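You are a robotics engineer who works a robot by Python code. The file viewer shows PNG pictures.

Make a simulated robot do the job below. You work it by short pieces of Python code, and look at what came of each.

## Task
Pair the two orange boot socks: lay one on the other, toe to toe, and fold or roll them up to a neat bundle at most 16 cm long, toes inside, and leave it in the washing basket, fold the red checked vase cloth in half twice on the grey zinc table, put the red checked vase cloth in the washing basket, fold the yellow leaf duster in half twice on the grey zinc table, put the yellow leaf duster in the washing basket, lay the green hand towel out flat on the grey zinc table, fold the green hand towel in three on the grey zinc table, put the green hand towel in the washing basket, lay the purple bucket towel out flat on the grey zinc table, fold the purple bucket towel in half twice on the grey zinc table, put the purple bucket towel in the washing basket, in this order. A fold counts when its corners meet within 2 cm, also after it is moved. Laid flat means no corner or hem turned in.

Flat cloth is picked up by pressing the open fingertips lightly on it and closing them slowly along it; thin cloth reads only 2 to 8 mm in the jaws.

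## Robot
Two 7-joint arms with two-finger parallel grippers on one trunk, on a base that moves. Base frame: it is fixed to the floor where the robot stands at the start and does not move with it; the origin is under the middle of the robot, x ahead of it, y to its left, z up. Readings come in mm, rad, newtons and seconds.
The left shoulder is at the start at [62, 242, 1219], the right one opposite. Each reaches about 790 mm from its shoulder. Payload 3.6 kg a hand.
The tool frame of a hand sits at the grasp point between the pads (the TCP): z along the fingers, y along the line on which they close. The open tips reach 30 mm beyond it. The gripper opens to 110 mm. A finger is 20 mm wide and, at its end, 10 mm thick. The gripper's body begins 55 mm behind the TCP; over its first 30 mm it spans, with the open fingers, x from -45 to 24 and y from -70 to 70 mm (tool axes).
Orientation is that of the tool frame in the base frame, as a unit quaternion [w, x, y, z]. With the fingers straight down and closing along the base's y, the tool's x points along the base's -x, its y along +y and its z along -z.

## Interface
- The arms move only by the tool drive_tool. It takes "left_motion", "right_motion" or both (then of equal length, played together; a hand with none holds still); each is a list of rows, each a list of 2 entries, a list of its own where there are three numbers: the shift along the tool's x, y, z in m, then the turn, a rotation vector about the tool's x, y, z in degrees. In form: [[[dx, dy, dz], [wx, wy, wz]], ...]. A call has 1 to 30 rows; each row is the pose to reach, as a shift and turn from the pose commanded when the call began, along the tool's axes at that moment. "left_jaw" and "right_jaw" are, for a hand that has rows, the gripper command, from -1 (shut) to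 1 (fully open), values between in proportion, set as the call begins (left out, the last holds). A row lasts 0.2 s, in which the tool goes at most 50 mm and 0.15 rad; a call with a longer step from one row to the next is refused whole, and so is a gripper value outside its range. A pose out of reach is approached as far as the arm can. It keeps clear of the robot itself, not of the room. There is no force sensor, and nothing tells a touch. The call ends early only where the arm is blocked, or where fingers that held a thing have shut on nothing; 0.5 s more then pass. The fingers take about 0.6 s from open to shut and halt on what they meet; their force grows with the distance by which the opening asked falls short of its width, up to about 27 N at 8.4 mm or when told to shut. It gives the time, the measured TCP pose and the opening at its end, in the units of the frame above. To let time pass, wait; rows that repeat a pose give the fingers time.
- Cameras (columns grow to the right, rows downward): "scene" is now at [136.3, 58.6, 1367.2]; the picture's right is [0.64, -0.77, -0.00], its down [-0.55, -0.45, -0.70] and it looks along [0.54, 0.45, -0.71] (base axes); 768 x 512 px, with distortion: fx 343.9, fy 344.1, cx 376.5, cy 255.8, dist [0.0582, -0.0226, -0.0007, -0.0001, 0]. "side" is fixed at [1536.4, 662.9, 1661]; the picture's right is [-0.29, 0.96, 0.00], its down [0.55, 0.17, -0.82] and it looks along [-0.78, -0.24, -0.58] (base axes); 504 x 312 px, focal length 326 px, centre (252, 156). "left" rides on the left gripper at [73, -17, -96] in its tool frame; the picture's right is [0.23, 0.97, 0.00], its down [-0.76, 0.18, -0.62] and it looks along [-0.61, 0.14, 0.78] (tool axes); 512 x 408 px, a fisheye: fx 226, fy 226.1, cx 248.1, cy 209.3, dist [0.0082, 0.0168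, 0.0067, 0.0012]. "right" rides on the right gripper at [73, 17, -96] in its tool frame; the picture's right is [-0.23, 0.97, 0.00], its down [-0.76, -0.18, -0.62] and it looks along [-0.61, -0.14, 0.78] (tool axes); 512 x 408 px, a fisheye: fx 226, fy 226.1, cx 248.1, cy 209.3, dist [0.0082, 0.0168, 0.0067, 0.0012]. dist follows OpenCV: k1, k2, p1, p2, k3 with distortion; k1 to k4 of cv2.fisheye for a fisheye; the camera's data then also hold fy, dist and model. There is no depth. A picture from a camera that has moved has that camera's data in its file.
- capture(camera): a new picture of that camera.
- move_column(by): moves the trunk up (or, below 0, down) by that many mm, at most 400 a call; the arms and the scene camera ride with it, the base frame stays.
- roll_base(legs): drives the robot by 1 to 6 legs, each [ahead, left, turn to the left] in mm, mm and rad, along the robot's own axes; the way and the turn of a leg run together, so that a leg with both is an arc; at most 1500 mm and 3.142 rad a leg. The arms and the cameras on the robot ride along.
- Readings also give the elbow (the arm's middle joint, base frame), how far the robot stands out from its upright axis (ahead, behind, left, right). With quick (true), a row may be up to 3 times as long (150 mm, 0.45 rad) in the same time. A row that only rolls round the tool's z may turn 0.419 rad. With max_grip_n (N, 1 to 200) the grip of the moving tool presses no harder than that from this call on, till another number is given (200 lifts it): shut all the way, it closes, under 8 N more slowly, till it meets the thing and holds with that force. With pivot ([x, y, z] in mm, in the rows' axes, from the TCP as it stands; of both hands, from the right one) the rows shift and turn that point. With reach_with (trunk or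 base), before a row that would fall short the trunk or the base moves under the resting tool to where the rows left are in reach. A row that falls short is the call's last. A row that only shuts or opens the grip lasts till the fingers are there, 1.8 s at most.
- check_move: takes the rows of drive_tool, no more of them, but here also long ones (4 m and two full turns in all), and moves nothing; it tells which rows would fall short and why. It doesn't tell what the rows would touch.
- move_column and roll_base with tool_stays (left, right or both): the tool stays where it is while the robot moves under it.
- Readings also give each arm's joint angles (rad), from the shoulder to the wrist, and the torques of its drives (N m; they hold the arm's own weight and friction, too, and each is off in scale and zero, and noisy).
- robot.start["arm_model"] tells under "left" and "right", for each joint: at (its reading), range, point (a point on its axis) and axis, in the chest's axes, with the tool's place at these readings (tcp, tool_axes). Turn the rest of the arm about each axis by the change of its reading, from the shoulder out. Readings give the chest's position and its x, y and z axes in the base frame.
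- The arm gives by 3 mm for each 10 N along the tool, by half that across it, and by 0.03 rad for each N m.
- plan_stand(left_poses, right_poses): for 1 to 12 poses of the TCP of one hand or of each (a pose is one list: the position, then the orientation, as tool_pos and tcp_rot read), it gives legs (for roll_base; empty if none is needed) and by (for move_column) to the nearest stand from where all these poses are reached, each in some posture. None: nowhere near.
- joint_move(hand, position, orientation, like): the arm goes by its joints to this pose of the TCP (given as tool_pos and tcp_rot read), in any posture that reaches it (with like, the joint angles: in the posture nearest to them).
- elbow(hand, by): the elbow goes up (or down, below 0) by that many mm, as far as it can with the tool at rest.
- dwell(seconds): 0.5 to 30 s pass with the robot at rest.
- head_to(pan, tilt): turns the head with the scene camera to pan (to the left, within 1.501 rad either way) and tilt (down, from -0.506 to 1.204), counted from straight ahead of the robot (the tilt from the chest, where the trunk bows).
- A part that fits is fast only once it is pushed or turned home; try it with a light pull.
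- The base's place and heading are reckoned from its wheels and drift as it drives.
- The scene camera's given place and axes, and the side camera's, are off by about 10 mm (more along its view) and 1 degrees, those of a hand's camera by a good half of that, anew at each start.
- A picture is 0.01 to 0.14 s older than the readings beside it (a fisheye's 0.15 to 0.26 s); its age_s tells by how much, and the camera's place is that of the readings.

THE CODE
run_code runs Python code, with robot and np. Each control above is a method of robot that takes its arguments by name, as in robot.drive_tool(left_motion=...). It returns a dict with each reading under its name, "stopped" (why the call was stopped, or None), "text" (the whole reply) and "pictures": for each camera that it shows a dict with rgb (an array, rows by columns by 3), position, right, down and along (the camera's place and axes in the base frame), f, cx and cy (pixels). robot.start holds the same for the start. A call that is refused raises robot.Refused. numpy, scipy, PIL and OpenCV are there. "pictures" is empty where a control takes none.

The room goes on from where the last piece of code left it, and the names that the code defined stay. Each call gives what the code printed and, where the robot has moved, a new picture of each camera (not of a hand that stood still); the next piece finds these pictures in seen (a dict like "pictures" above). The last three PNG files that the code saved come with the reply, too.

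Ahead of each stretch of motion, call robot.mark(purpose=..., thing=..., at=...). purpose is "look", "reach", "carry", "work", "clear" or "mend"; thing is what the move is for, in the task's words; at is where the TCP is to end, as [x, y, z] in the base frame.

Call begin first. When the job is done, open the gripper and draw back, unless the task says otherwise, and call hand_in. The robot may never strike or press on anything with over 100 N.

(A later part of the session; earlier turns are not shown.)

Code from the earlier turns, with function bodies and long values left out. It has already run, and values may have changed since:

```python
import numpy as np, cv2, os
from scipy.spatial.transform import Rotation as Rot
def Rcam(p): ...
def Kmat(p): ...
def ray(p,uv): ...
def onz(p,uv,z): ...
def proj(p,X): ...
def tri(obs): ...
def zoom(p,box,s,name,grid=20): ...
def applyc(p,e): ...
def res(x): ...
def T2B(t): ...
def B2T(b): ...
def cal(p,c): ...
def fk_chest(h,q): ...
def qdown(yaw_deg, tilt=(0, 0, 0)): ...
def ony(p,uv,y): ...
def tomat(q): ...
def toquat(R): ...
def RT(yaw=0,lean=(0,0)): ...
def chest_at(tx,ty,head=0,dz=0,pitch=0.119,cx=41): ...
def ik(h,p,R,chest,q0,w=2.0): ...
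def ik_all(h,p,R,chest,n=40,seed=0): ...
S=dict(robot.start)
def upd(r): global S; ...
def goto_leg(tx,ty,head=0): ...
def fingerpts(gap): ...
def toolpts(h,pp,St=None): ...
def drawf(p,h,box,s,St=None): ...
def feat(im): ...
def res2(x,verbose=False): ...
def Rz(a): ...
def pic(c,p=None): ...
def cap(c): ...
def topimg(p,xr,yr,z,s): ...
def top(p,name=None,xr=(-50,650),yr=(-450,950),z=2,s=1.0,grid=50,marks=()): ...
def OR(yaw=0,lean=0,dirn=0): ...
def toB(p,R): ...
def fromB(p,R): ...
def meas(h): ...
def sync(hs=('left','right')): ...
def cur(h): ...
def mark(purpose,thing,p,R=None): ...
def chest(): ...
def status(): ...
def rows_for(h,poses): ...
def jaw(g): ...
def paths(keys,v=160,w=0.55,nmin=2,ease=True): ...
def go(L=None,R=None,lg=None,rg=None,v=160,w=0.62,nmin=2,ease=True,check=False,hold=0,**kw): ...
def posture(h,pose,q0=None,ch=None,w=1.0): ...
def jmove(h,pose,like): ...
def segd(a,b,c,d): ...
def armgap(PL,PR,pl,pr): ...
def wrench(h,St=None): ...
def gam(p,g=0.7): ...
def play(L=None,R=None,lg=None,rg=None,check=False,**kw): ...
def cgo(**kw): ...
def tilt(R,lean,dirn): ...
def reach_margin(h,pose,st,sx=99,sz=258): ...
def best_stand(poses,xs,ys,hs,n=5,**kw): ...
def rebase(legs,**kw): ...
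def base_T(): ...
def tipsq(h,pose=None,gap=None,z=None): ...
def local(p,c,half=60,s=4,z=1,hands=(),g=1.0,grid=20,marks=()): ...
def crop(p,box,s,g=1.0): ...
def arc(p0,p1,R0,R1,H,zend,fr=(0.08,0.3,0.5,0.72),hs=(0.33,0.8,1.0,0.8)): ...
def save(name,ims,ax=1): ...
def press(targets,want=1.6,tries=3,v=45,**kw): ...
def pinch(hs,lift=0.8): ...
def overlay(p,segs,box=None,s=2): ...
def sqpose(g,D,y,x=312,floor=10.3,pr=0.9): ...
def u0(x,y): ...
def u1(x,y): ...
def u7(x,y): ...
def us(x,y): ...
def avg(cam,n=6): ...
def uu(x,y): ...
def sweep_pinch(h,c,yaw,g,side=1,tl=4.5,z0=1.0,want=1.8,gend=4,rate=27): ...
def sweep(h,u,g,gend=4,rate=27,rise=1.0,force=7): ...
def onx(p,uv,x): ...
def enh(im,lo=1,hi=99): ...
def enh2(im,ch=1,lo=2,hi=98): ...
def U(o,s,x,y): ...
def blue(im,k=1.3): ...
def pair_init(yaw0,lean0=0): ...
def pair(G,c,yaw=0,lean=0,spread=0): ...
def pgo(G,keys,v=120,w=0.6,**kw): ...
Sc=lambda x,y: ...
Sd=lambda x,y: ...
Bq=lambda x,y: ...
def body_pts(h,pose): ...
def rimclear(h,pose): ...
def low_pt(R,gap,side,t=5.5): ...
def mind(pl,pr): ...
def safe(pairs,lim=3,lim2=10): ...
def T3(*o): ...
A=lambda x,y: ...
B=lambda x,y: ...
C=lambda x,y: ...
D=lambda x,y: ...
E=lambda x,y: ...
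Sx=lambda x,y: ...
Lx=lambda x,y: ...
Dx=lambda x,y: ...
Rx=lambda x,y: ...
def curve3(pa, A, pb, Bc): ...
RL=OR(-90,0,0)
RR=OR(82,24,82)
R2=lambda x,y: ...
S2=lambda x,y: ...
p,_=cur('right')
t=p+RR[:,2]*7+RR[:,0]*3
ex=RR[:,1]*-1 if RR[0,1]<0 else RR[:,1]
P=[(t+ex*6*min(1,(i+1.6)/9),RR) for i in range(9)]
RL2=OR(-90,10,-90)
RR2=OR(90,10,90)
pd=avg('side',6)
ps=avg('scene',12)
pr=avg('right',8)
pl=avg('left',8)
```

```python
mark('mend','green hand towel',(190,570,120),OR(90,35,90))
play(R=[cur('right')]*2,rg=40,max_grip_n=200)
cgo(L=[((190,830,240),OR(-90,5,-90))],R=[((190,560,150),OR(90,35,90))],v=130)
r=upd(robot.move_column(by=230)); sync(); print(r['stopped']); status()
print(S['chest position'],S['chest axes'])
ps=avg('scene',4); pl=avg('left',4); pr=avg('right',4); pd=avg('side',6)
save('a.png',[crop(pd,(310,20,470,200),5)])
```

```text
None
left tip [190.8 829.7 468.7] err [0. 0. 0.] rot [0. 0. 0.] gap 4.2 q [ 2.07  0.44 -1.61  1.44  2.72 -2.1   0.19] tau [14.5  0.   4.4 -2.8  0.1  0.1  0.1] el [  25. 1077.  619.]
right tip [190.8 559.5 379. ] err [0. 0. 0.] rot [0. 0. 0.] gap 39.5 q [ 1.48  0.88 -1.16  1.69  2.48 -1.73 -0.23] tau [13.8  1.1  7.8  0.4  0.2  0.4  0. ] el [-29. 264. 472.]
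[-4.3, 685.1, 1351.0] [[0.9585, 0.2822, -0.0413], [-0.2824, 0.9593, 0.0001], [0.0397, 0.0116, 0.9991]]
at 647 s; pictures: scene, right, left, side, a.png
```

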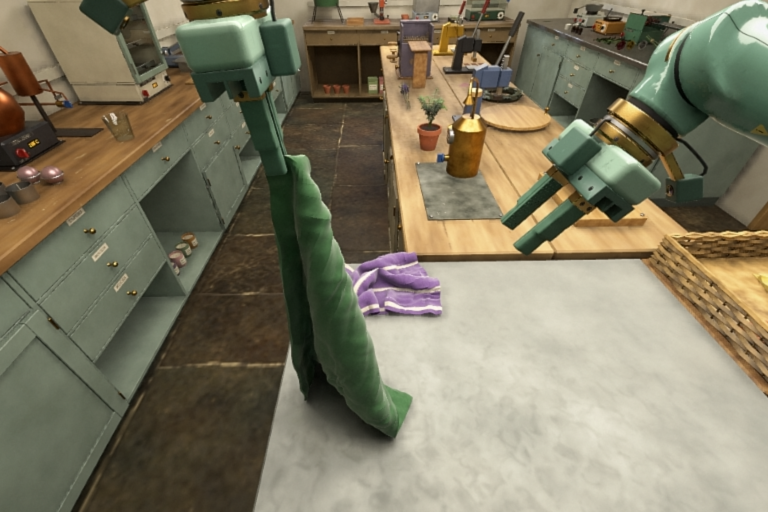

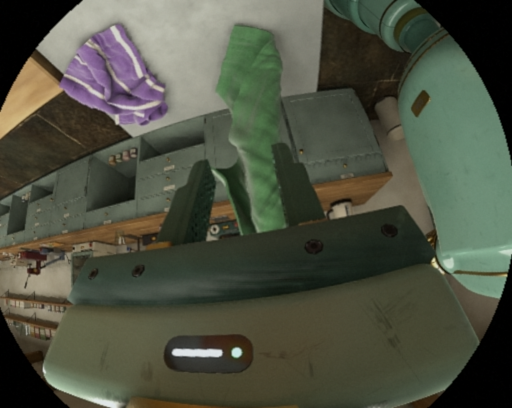

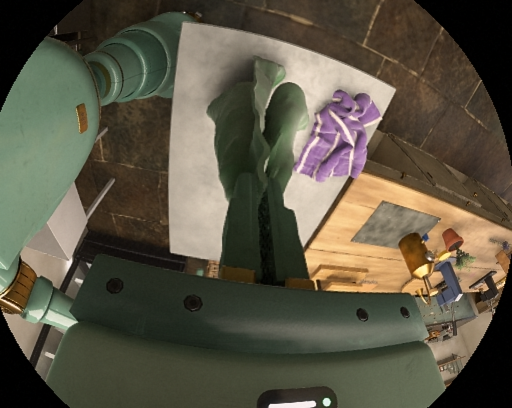

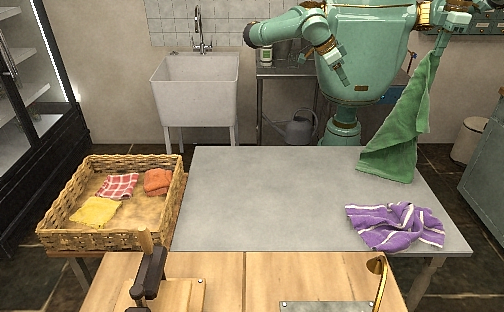

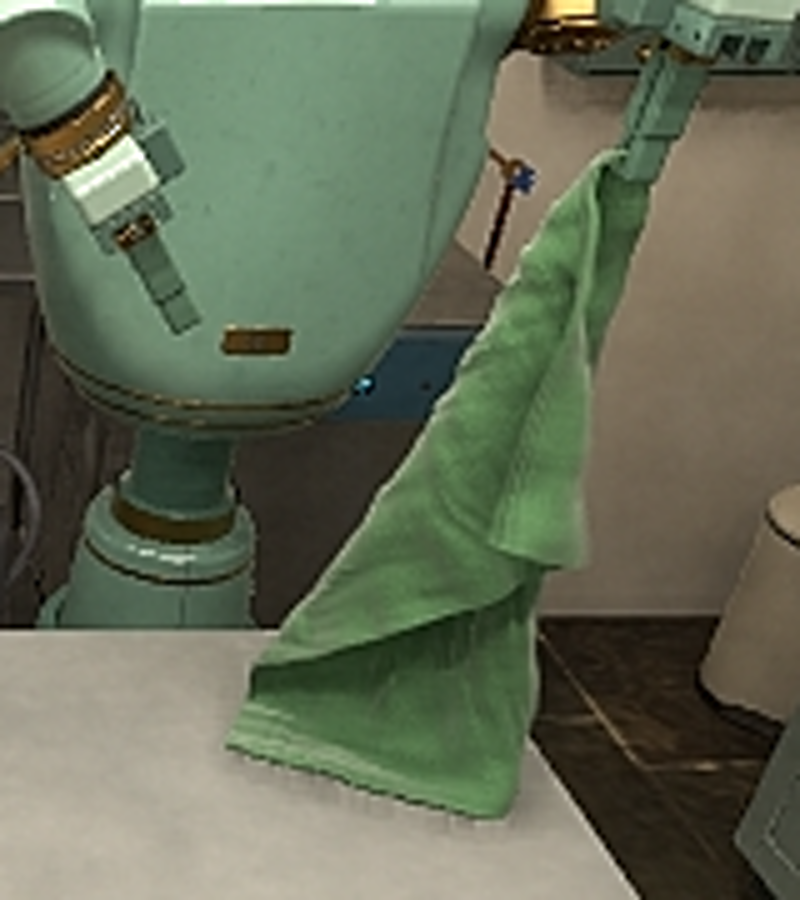

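```python
ps=avg('scene',12); pr=avg('right',10); pl=avg('left',10); pd=avg('side',20)
save('a.png',[crop(pr,(190,15,320,245),4,0.7),crop(pl,(195,45,325,215),5,0.7)])
save('b.png',[crop(pd,(350,40,450,190),7,0.8),crop(ps,(250,140,430,450),3.4,0.6)])
```

```text
at 648 s; pictures: a.png, b.png
```

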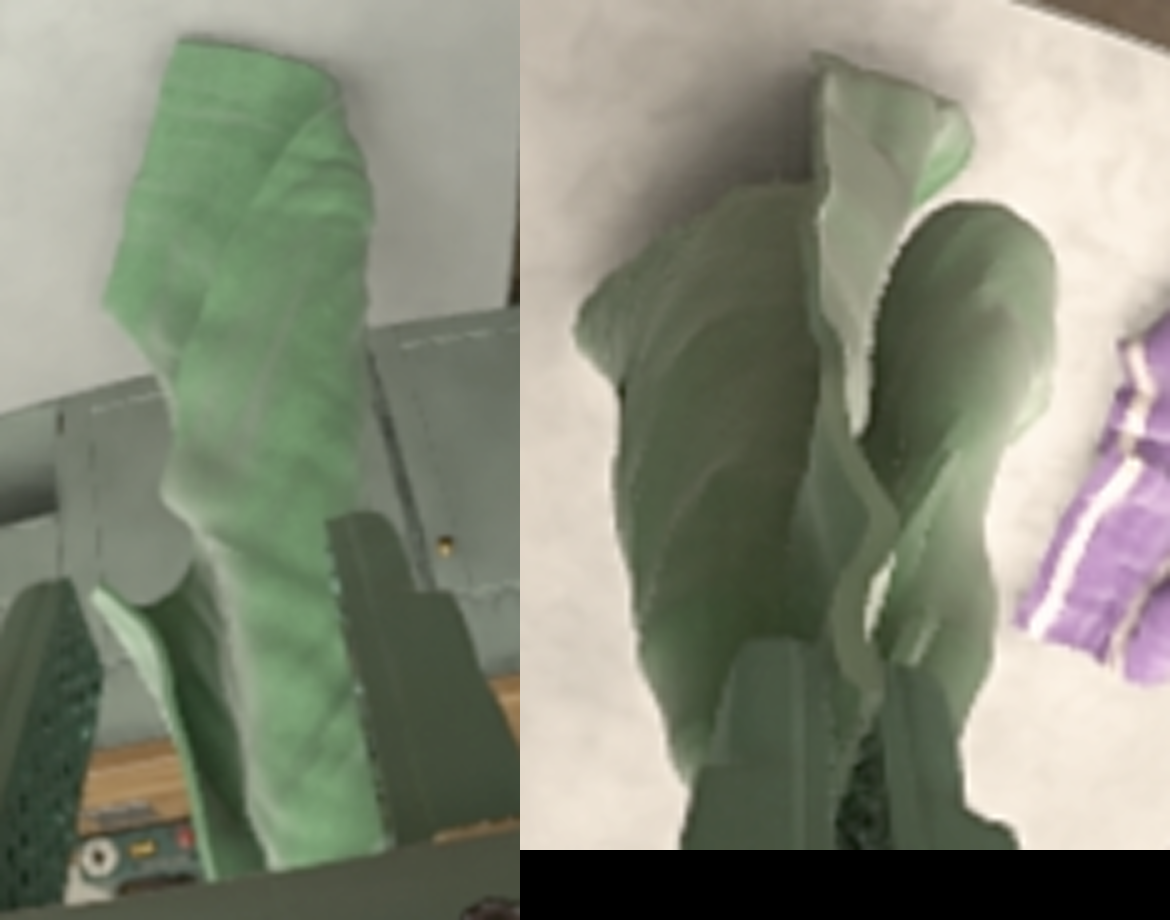

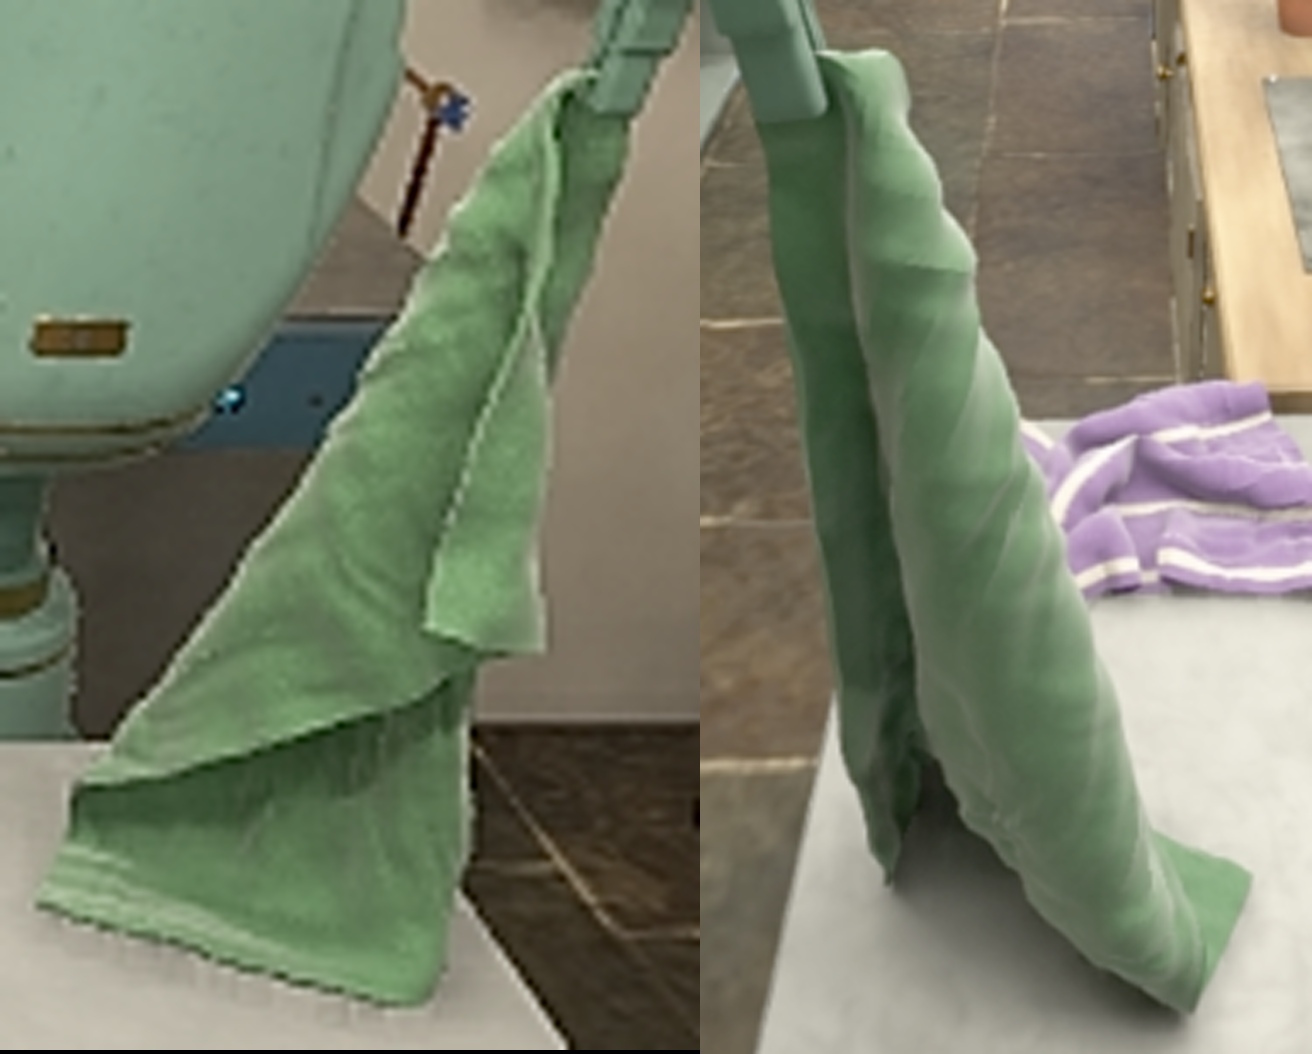

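```python
R3=lambda x,y:U((190,15),4,x,y); D3=lambda x,y:U((350,40),7,x,y); L3=lambda x,y:U((195,45),5,x-520,y)
print('C',T3((pr,R3(95,590)),(pd,D3(425,630))),T3((pr,R3(95,590)),(pl,L3(1012,445))),T3((pr,R3(95,590)),(pl,L3(1012,445)),(pd,D3(425,630))))
print('side hem',curve3(pd,[D3(470,648),D3(510,653),D3(543,650)],pl,[L3(1012,445),L3(1045,400),L3(1055,330),L3(1052,260),L3(1020,220),L3(970,202)]))
print('AC hem',curve3(pd,[D3(432,570),D3(455,500),D3(485,420),D3(525,325)],pr,[R3(95,590),R3(130,660),R3(165,720),R3(190,800),R3(208,878)]))
print('AC hem',curve3(pl,[L3(1000,450),L3(985,520)],pr,[R3(95,590),R3(130,660),R3(165,720),R3(190,800),R3(208,878)]))
print('inner',curve3(pr,[R3(125,603),R3(150,606),R3(180,590),R3(192,550),R3(165,495)],pl,[L3(1052,260),L3(1020,220),L3(970,202),L3(920,220),L3(890,270),L3(875,350),L3(865,440)]))
print('B',onz(pr,R3(178,40),3).round(),onz(pd,D3(35,905),3).round(),'bottom',onz(pd,D3(425,1005),3).round(), T3((pl,L3(812,52)),(ps,U((250,140),3.4,890-700,885))))
```

```text
C (array([272.9, 779.3, 242.7]), array([1.1, 1.1])) (array([270.7, 781.7, 241.9]), array([2.6, 2.6])) (array([270.8, 781. , 241.1]), array([2.9, 2.5, 1.2]))
side hem [[274.7 802.  232.8   0. ]
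 [270.1 824.8 227.2   0.1]
 [251.8 850.6 218.1   0.7]]
AC hem [[263.6 778.1 268.9   0.1]
 [252.1 784.8 299.8   0. ]
 [243.7 791.4 336.5   0.2]
 [239.2 798.  379.7   1.6]]
AC hem [[249.8 803.  302.6   2. ]
 [247.3 787.5 314.4   0. ]]
inner [[270.  840.  219.1   4.5]
 [262.  843.  223.4   0.1]
 [246.3 849.7 213.9   0.1]
 [236.4 845.  193.8   0.1]
 [247.1 840.6 157.8   0.1]]
B [[184. 662.   3.]] [[177. 661.   3.]] bottom [[265. 849.   3.]] (array([180.3, 864.5,  -2.9]), array([2.6, 2.6]))
at 648 s; pictures: none, as the robot has not moved
```

```python
def frame(z,y):
    z=np.array(z,float); z/=np.linalg.norm(z); y=np.array(y,float); y-=z*(y@z); y/=np.linalg.norm(y); return np.c_[np.cross(y,z),y,z]
print(OR(90,70,90).round(2))
RC=frame([-0.03,0.93,-0.36],[-0.96,-0.08,-0.26]); print(RC.round(2))
tipC=np.array([270.5,801.5,246])
Bp,Cp=body_pts('right',(tipC,RC))
im=crop(pd,(330,40,450,190),6); 
for q in proj(pd,Bp[::3]): cv2.circle(im,(int((q[0]-330+.5)*6),int((q[1]-40+.5)*6)),2,(255,0,0),-1)
im2=crop(ps,(250,140,480,450),2.9,0.6)
for q in proj(ps,Bp[::3]): cv2.circle(im2,(int((q[0]-250+.5)*2.9),int((q[1]-140+.5)*2.9)),2,(255,0,0),-1)
save('a.png',[im,im2])
print(go(R=[(tipC-RC[:,2]*75,RC),(tipC,RC)],check=True))
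print(curve3(pd,[D3(330,440),D3(290,505),D3(245,570),D3(190,650)],ps,[U((250,140),3.4,x-700,y) for x,y in [(975,270),(1020,420),(1065,540),(1110,690),(1150,830)]]))
```

```text
[[-0.   -1.    0.  ]
 [-0.34  0.    0.94]
 [-0.94  0.   -0.34]]
[[ 0.27 -0.96 -0.03]
 [-0.34 -0.13  0.93]
 [-0.9  -0.24 -0.36]]
every row is in reach
[[177.  754.8 294.    0.1]
 [171.5 746.5 255.    0. ]
 [161.9 737.  212.1   0.1]
 [147.8 725.  154.8   0.2]]
at 648 s; pictures: scene, side, a.png
```

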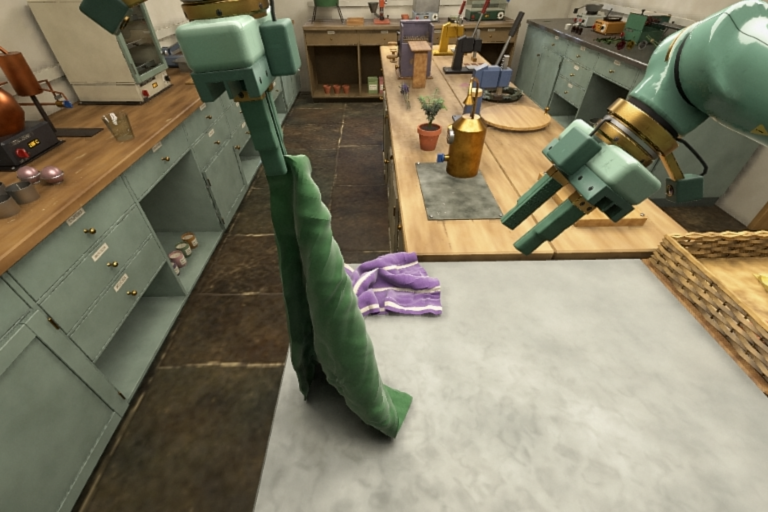

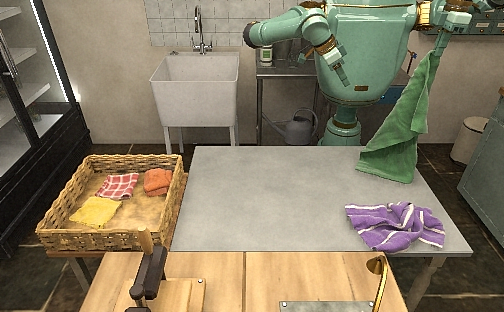

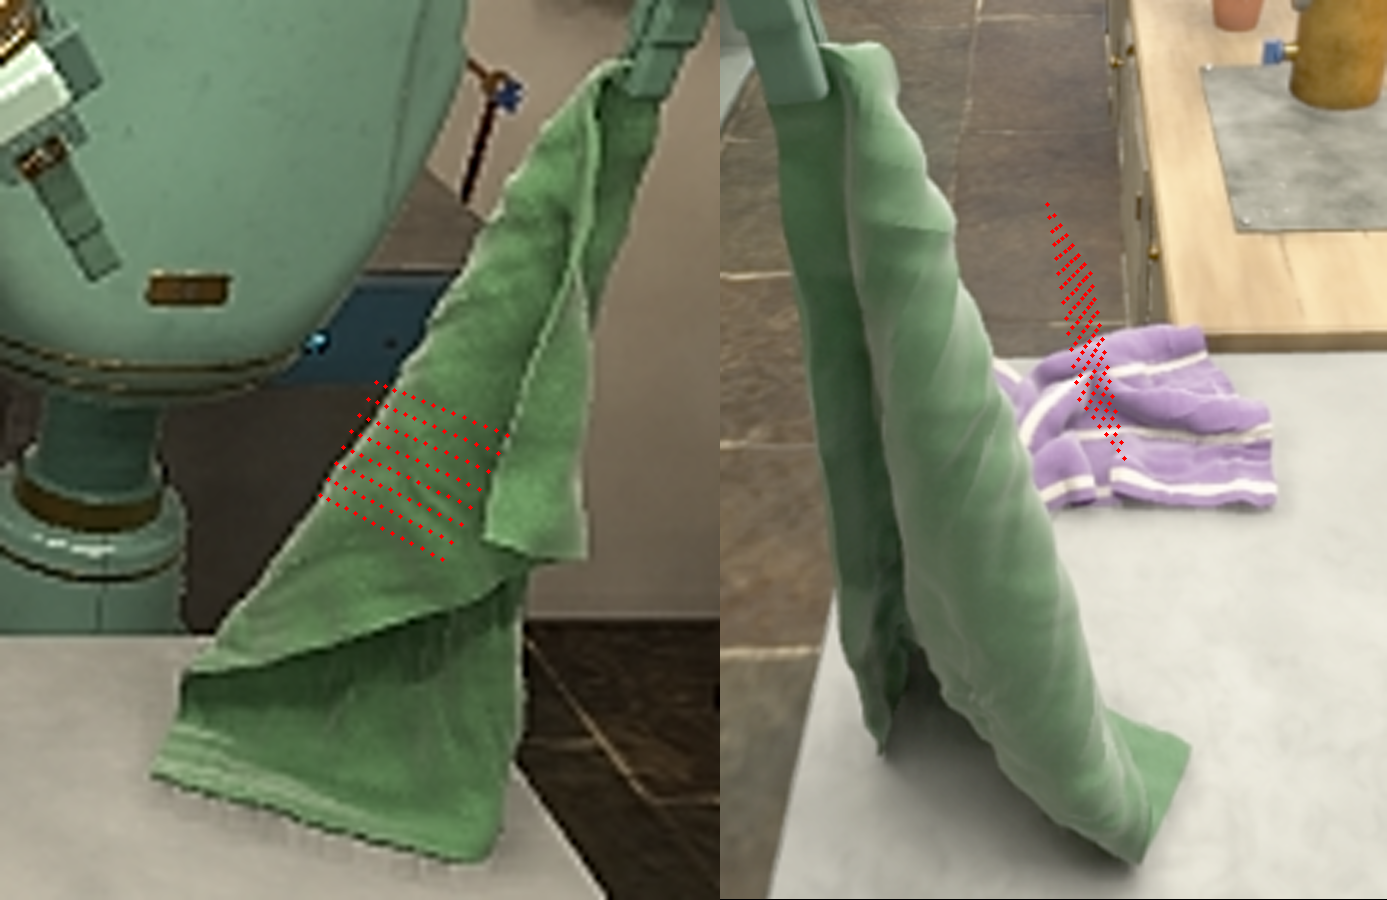

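```python
mark('reach','green hand towel',tipC,RC)
cgo(R=[(tipC-RC[:,2]*110+[5,0,10],RC),(tipC-RC[:,2]*42,RC)],rg=26,v=150)
status()
pr=avg('right',6); pd=avg('side',8); pl=avg('left',4)
im=crop(pr,(150,80,350,260),5,0.7)
for X in (np.array([271.5,780.5,242]),tipC):
    q=proj(pr,X)[0]; cv2.circle(im,(int((q[0]-150+.5)*5),int((q[1]-80+.5)*5)),5,(255,0,0),1)
save('a.png',[im,crop(pd,(360,80,450,150),8)])
```

```text
left tip [190.  830.  469.8] err [-0.8  0.3  1.1] rot [ 0.1 -0.1  0. ] gap 4.2 q [ 2.06  0.44 -1.61  1.44  2.71 -2.09  0.19] tau [13.8  1.4  4.6 -2.4 -0.1  0.2  0.1] el [  24. 1077.  621.]
right tip [270.9 762.8 261.7] err [-0.8  0.5  0.6] rot [-0.1  0.1 -0.2] gap 25.5 q [ 1.02  0.28 -0.91  1.06  2.34 -1.32 -1.18] tau [16.2 -0.1  5.6  3.6  0.6  0.5 -0. ] el [ 20. 424. 338.]
at 651 s; pictures: scene, right, side, a.png
```

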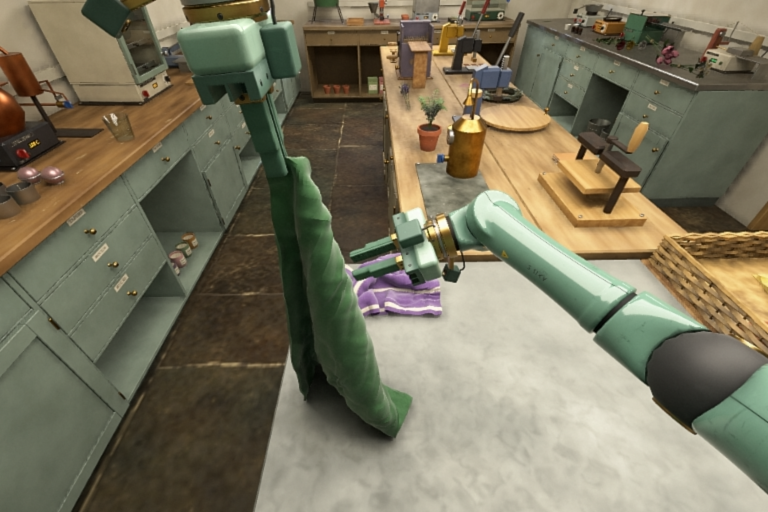

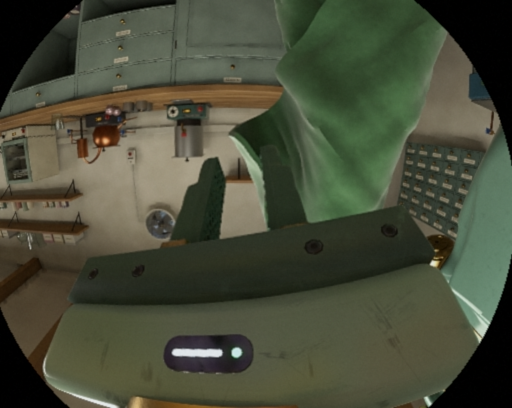

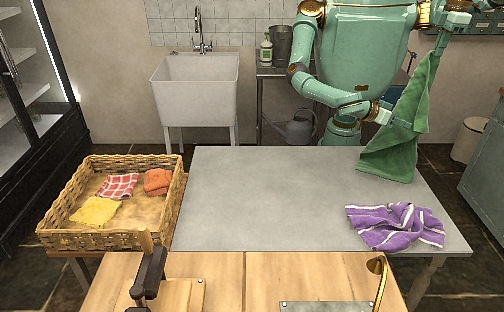

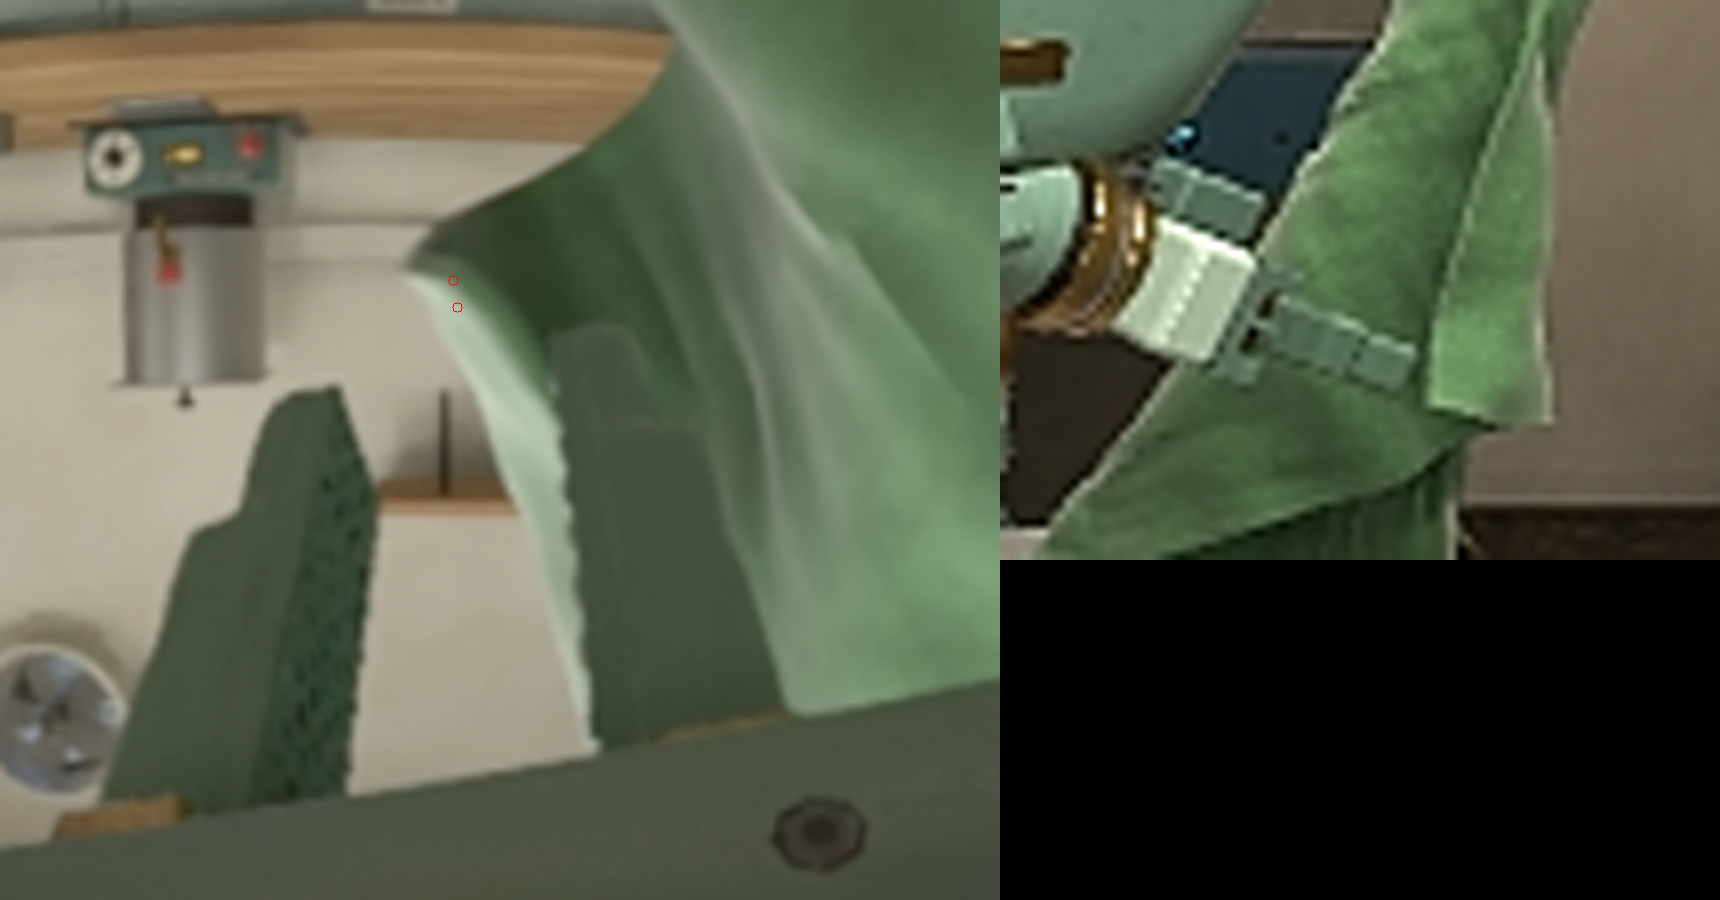

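```python
tipC=tipC+[3,0,0]
cgo(R=[(tipC,RC)],v=70)
pr0=avg('right',2)
play(R=[cur('right')],rg=0,max_grip_n=25)
status()
pr=avg('right',3); pd=avg('side',6)
save('a.png',[crop(pr0,(170,90,330,250),4,0.7),crop(pr,(170,90,330,250),4,0.7),crop(pd,(380,90,440,150),8)])
```

```text
left tip [190.  830.2 469.5] err [-0.8  0.4  0.8] rot [-0.   0.   0.1] gap 4.2 q [ 2.06  0.44 -1.61  1.44  2.72 -2.09  0.19] tau [14.   0.4  4.2 -2.7  0.   0.2  0.1] el [  24. 1077.  621.]
right tip [273.1 801.9 246.3] err [-0.4  0.4  0.3] rot [-0.2  0.2 -0.2] gap 2.6 q [ 1.03  0.17 -0.92  0.96  2.28 -1.28 -1.22] tau [16.8 -1.9  5.2  3.8  0.5  0.5 -0. ] el [ 25. 458. 336.]
at 654 s; pictures: scene, right, side, a.png
```

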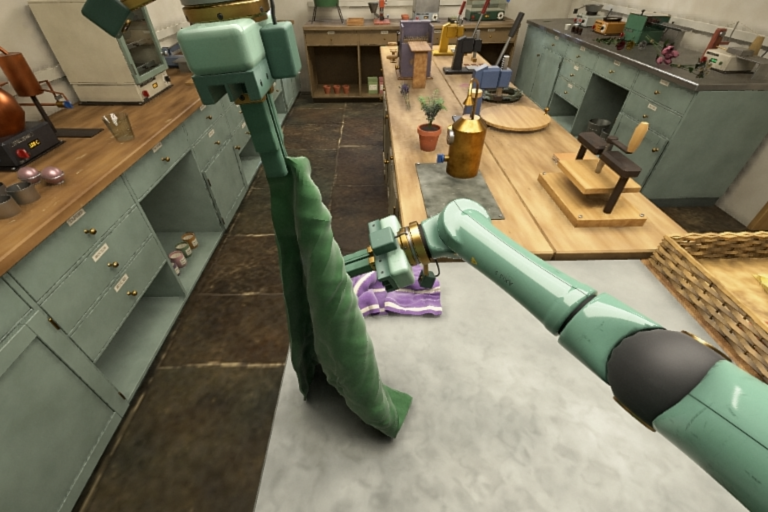

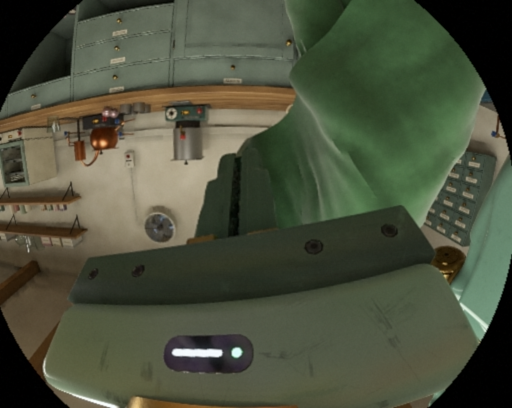

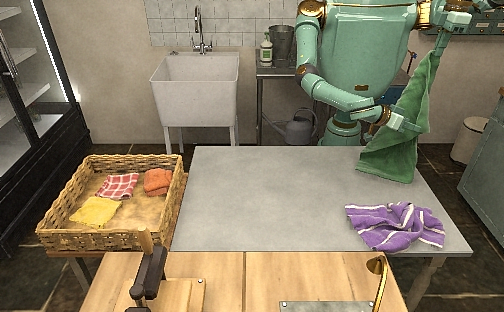

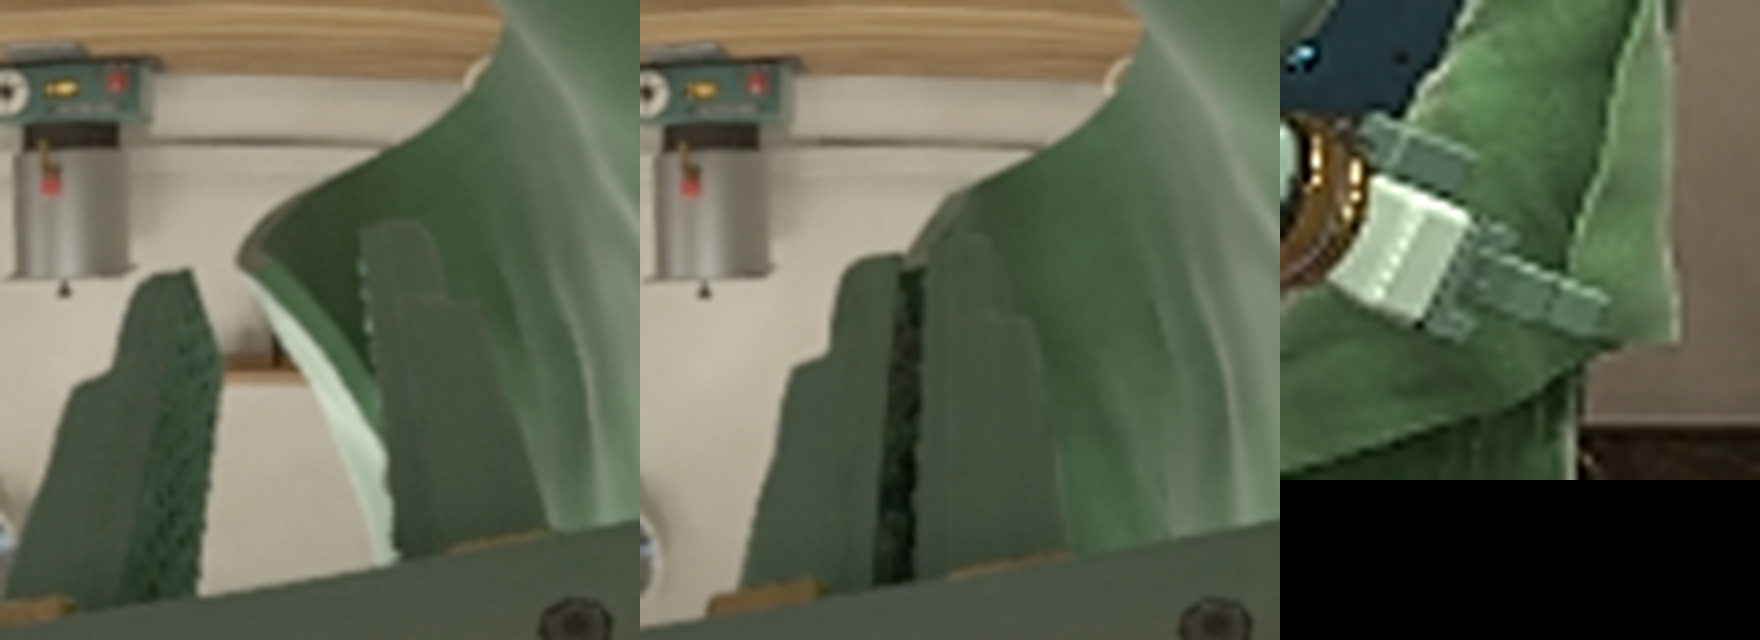

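```python
A0=cur('left')[0]; RLh=OR(-90,6,-90); RRh=OR(90,8,90)
from scipy.spatial.transform import Slerp
sl=Slerp([0,1],Rot.from_matrix([RC,RRh]))
Lk=[];Rk=[]
for f,(th,dx) in zip((0.25,0.5,0.75,1),((28,70),(50,48),(71,22),(90,0))):
    a=A0+np.array([25,0,15])*f; rr=np.sqrt(232**2-dx**2)
    Lk.append((a,RLh)); Rk.append((a+[dx,-rr*np.sin(np.radians(th)),-rr*np.cos(np.radians(th))],sl(f).as_matrix()))
mark('work','green hand towel',Rk[-1][0],RRh)
cgo(L=Lk,R=Rk,v=170)
status()
ps=avg('scene',4); pd=avg('side',8)
save('a.png',[crop(pd,(320,20,470,200),5),crop(ps,(200,100,560,480),2.4,0.6)])
```

```text
left tip [215.  830.1 484.5] err [-0.8  0.3  0.8] rot [-0.2  0.4 -0.1] gap 4.2 q [ 2.07  0.38 -1.61  1.27  2.76 -2.16  0.13] tau [15.1  1.   4.4 -2.1  0.   0.1  0.1] el [  29. 1059.  623.]
right tip [216.2 597.2 484.4] err [ 0.3 -0.5  0.7] rot [ 0.  -0.  -0.4] gap 2.6 q [ 2.01  0.47 -1.52  1.31  2.74 -2.21  0.13] tau [15.8 -0.9  7.2 -1.8 -0.   0.2  0.1] el [ 22. 373. 607.]
at 659 s; pictures: scene, right, left, side, a.png
```

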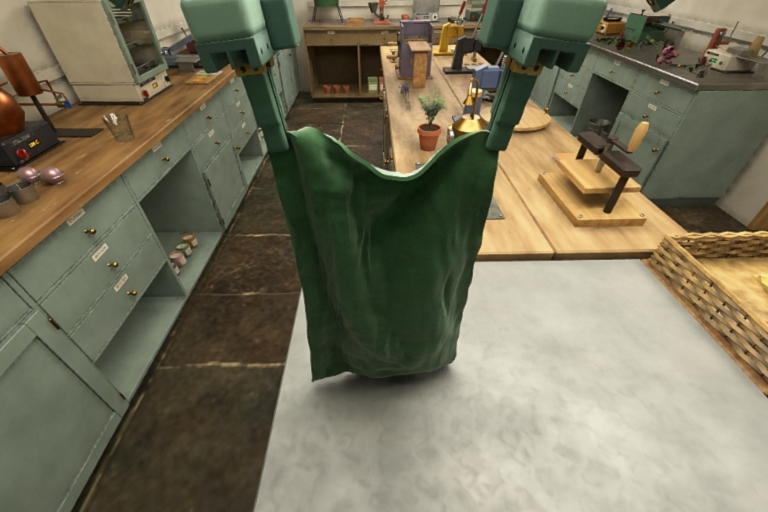

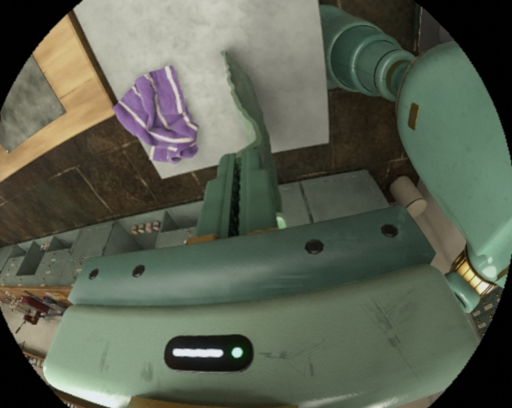

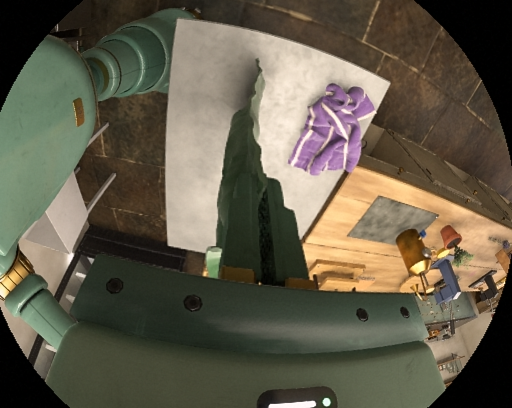

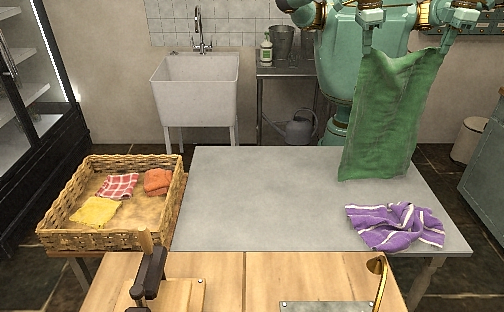

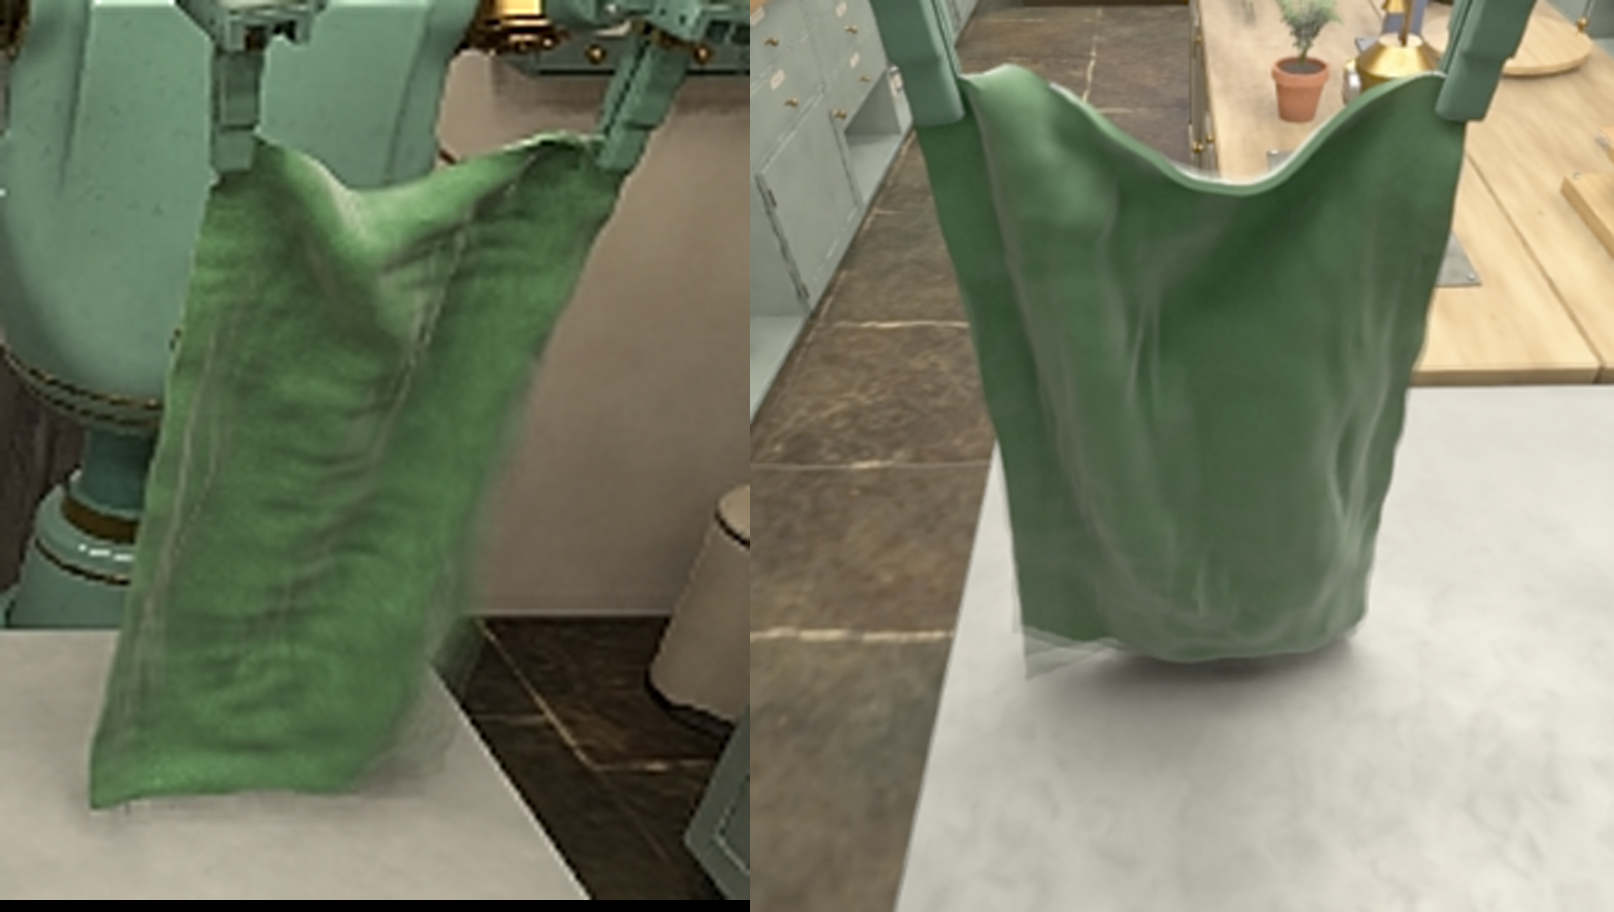

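```python
ps=avg('scene',6); pd=avg('side',10); pl=avg('left',4); pr=avg('right',4)
D4=lambda x,y:U((320,20),5,x,y); S4=lambda x,y:U((200,100),2.4,x-750,y)
H=curve3(ps,[S4(1020,66),S4(1100,125),S4(1170,178),S4(1235,192),S4(1300,165),S4(1360,110),S4(1420,72)],pd,[D4(600,138),D4(540,136),D4(470,158),D4(410,182),D4(355,190),D4(310,165),D4(265,138)]); print(H)
P=np.vstack([meas('left')[0]+[0,0,15],H[:,:3],meas('right')[0]+[0,0,22]]); print(np.linalg.norm(np.diff(P,axis=0),axis=1).sum())
save('a.png',[crop(pd,(325,130,430,195),9),crop(ps,(290,320,480,400),5,0.7)],ax=0)
save('b.png',[crop(pl,(210,45,300,200),5,0.7),crop(pr,(200,40,300,195),5,0.7)])
```

```text
[[227.2 792.5 500.2   0.1]
 [204.1 756.9 482.9   0.1]
 [192.1 726.4 463.5   0. ]
 [190.5 697.2 457.    0.1]
 [196.1 668.3 466.9   0.1]
 [215.8 640.5 483.2   0.2]
 [221.1 614.8 497.6   0.2]]
272.4257224805359
at 661 s; pictures: a.png, b.png
```

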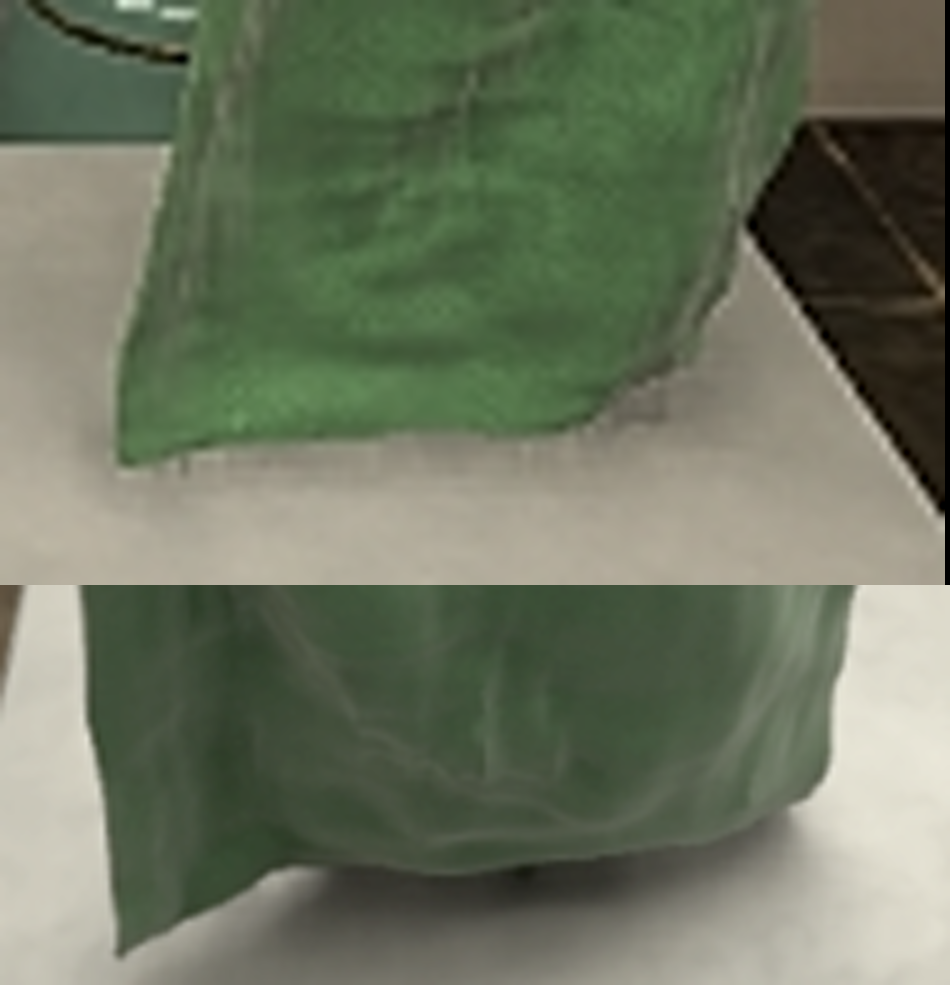

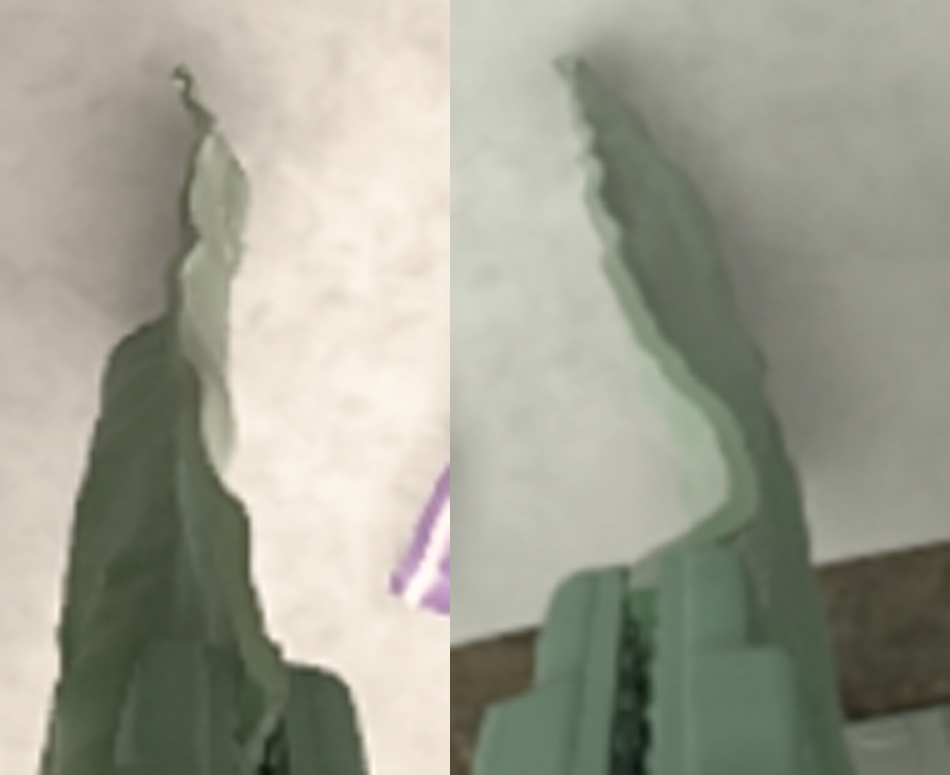

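```python
print(T3((pd,U((325,130),9,125,462)),(pr,U((200,40),5,115,62))))
print(T3((ps,U((290,320),5,120,370)),(pl,U((210,45),5,180,70))))
for by in (0,):
    for x,z,ln in [(540,500,35),(500,500,30),(440,470,30),(300,330,20),(180,180,15),(60,10,12)]:
        pose=((x,385+131,z),tilt(OR(-90,6,-90),ln,0))
        print(x,z,ln,[round(reach_margin('left',pose,(bx,385,0),sx=62,sz=490)) for bx in (-227,-280,-330)])
```

```text
(array([252.9, 580.2,   3.6]), array([0.4, 0.4]))
(array([184.3, 845.9,  15.2]), array([0.6, 0.6]))
540 500 35 [-26, -76, -124]
500 500 30 [-7, -56, -104]
440 470 30 [59, 9, -38]
300 330 20 [158, 136, 87]
180 180 15 [72, 121, 168]
60 10 12 [88, 119, 153]
at 661 s; pictures: none, as the robot has not moved
```

```python
RLh=OR(-90,6,-90); RRh=OR(90,6,90)
mark('carry','green hand towel',(265,255,505),RRh)
cgo(L=[((222,844,502),RLh)],R=[((222,584,502),RRh)],v=80)
r=rebase([goto_leg(-229,392,0)]); print(r['stopped'],base_T()); status()
ps=avg('scene',4); pd=avg('side',8)
save('a.png',[crop(pd,(230,20,400,200),5),crop(ps,(200,80,560,480),2.25,0.6)])
```

```text
None [-230.4  390.2   -0.4]
left tip [267.4 501.4 503.5] err [0. 0. 0.] rot [0. 0. 0.] gap 4.2 q [ 2.1   0.38 -1.62  1.2   2.82 -2.23  0.11] tau [14.9  0.4  3.9 -2.7  0.   0.1  0.2] el [ 70. 716. 631.]
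right tip [268.5 241.5 502.8] err [0. 0. 0.] rot [0. 0. 0.] gap 2.6 q [ 2.06  0.44 -1.56  1.22  2.82 -2.3   0.12] tau [15.3 -0.5  6.7 -1.8 -0.1  0.2  0. ] el [ 67.  38. 621.]
at 666 s; pictures: scene, right, left, side, a.png
```

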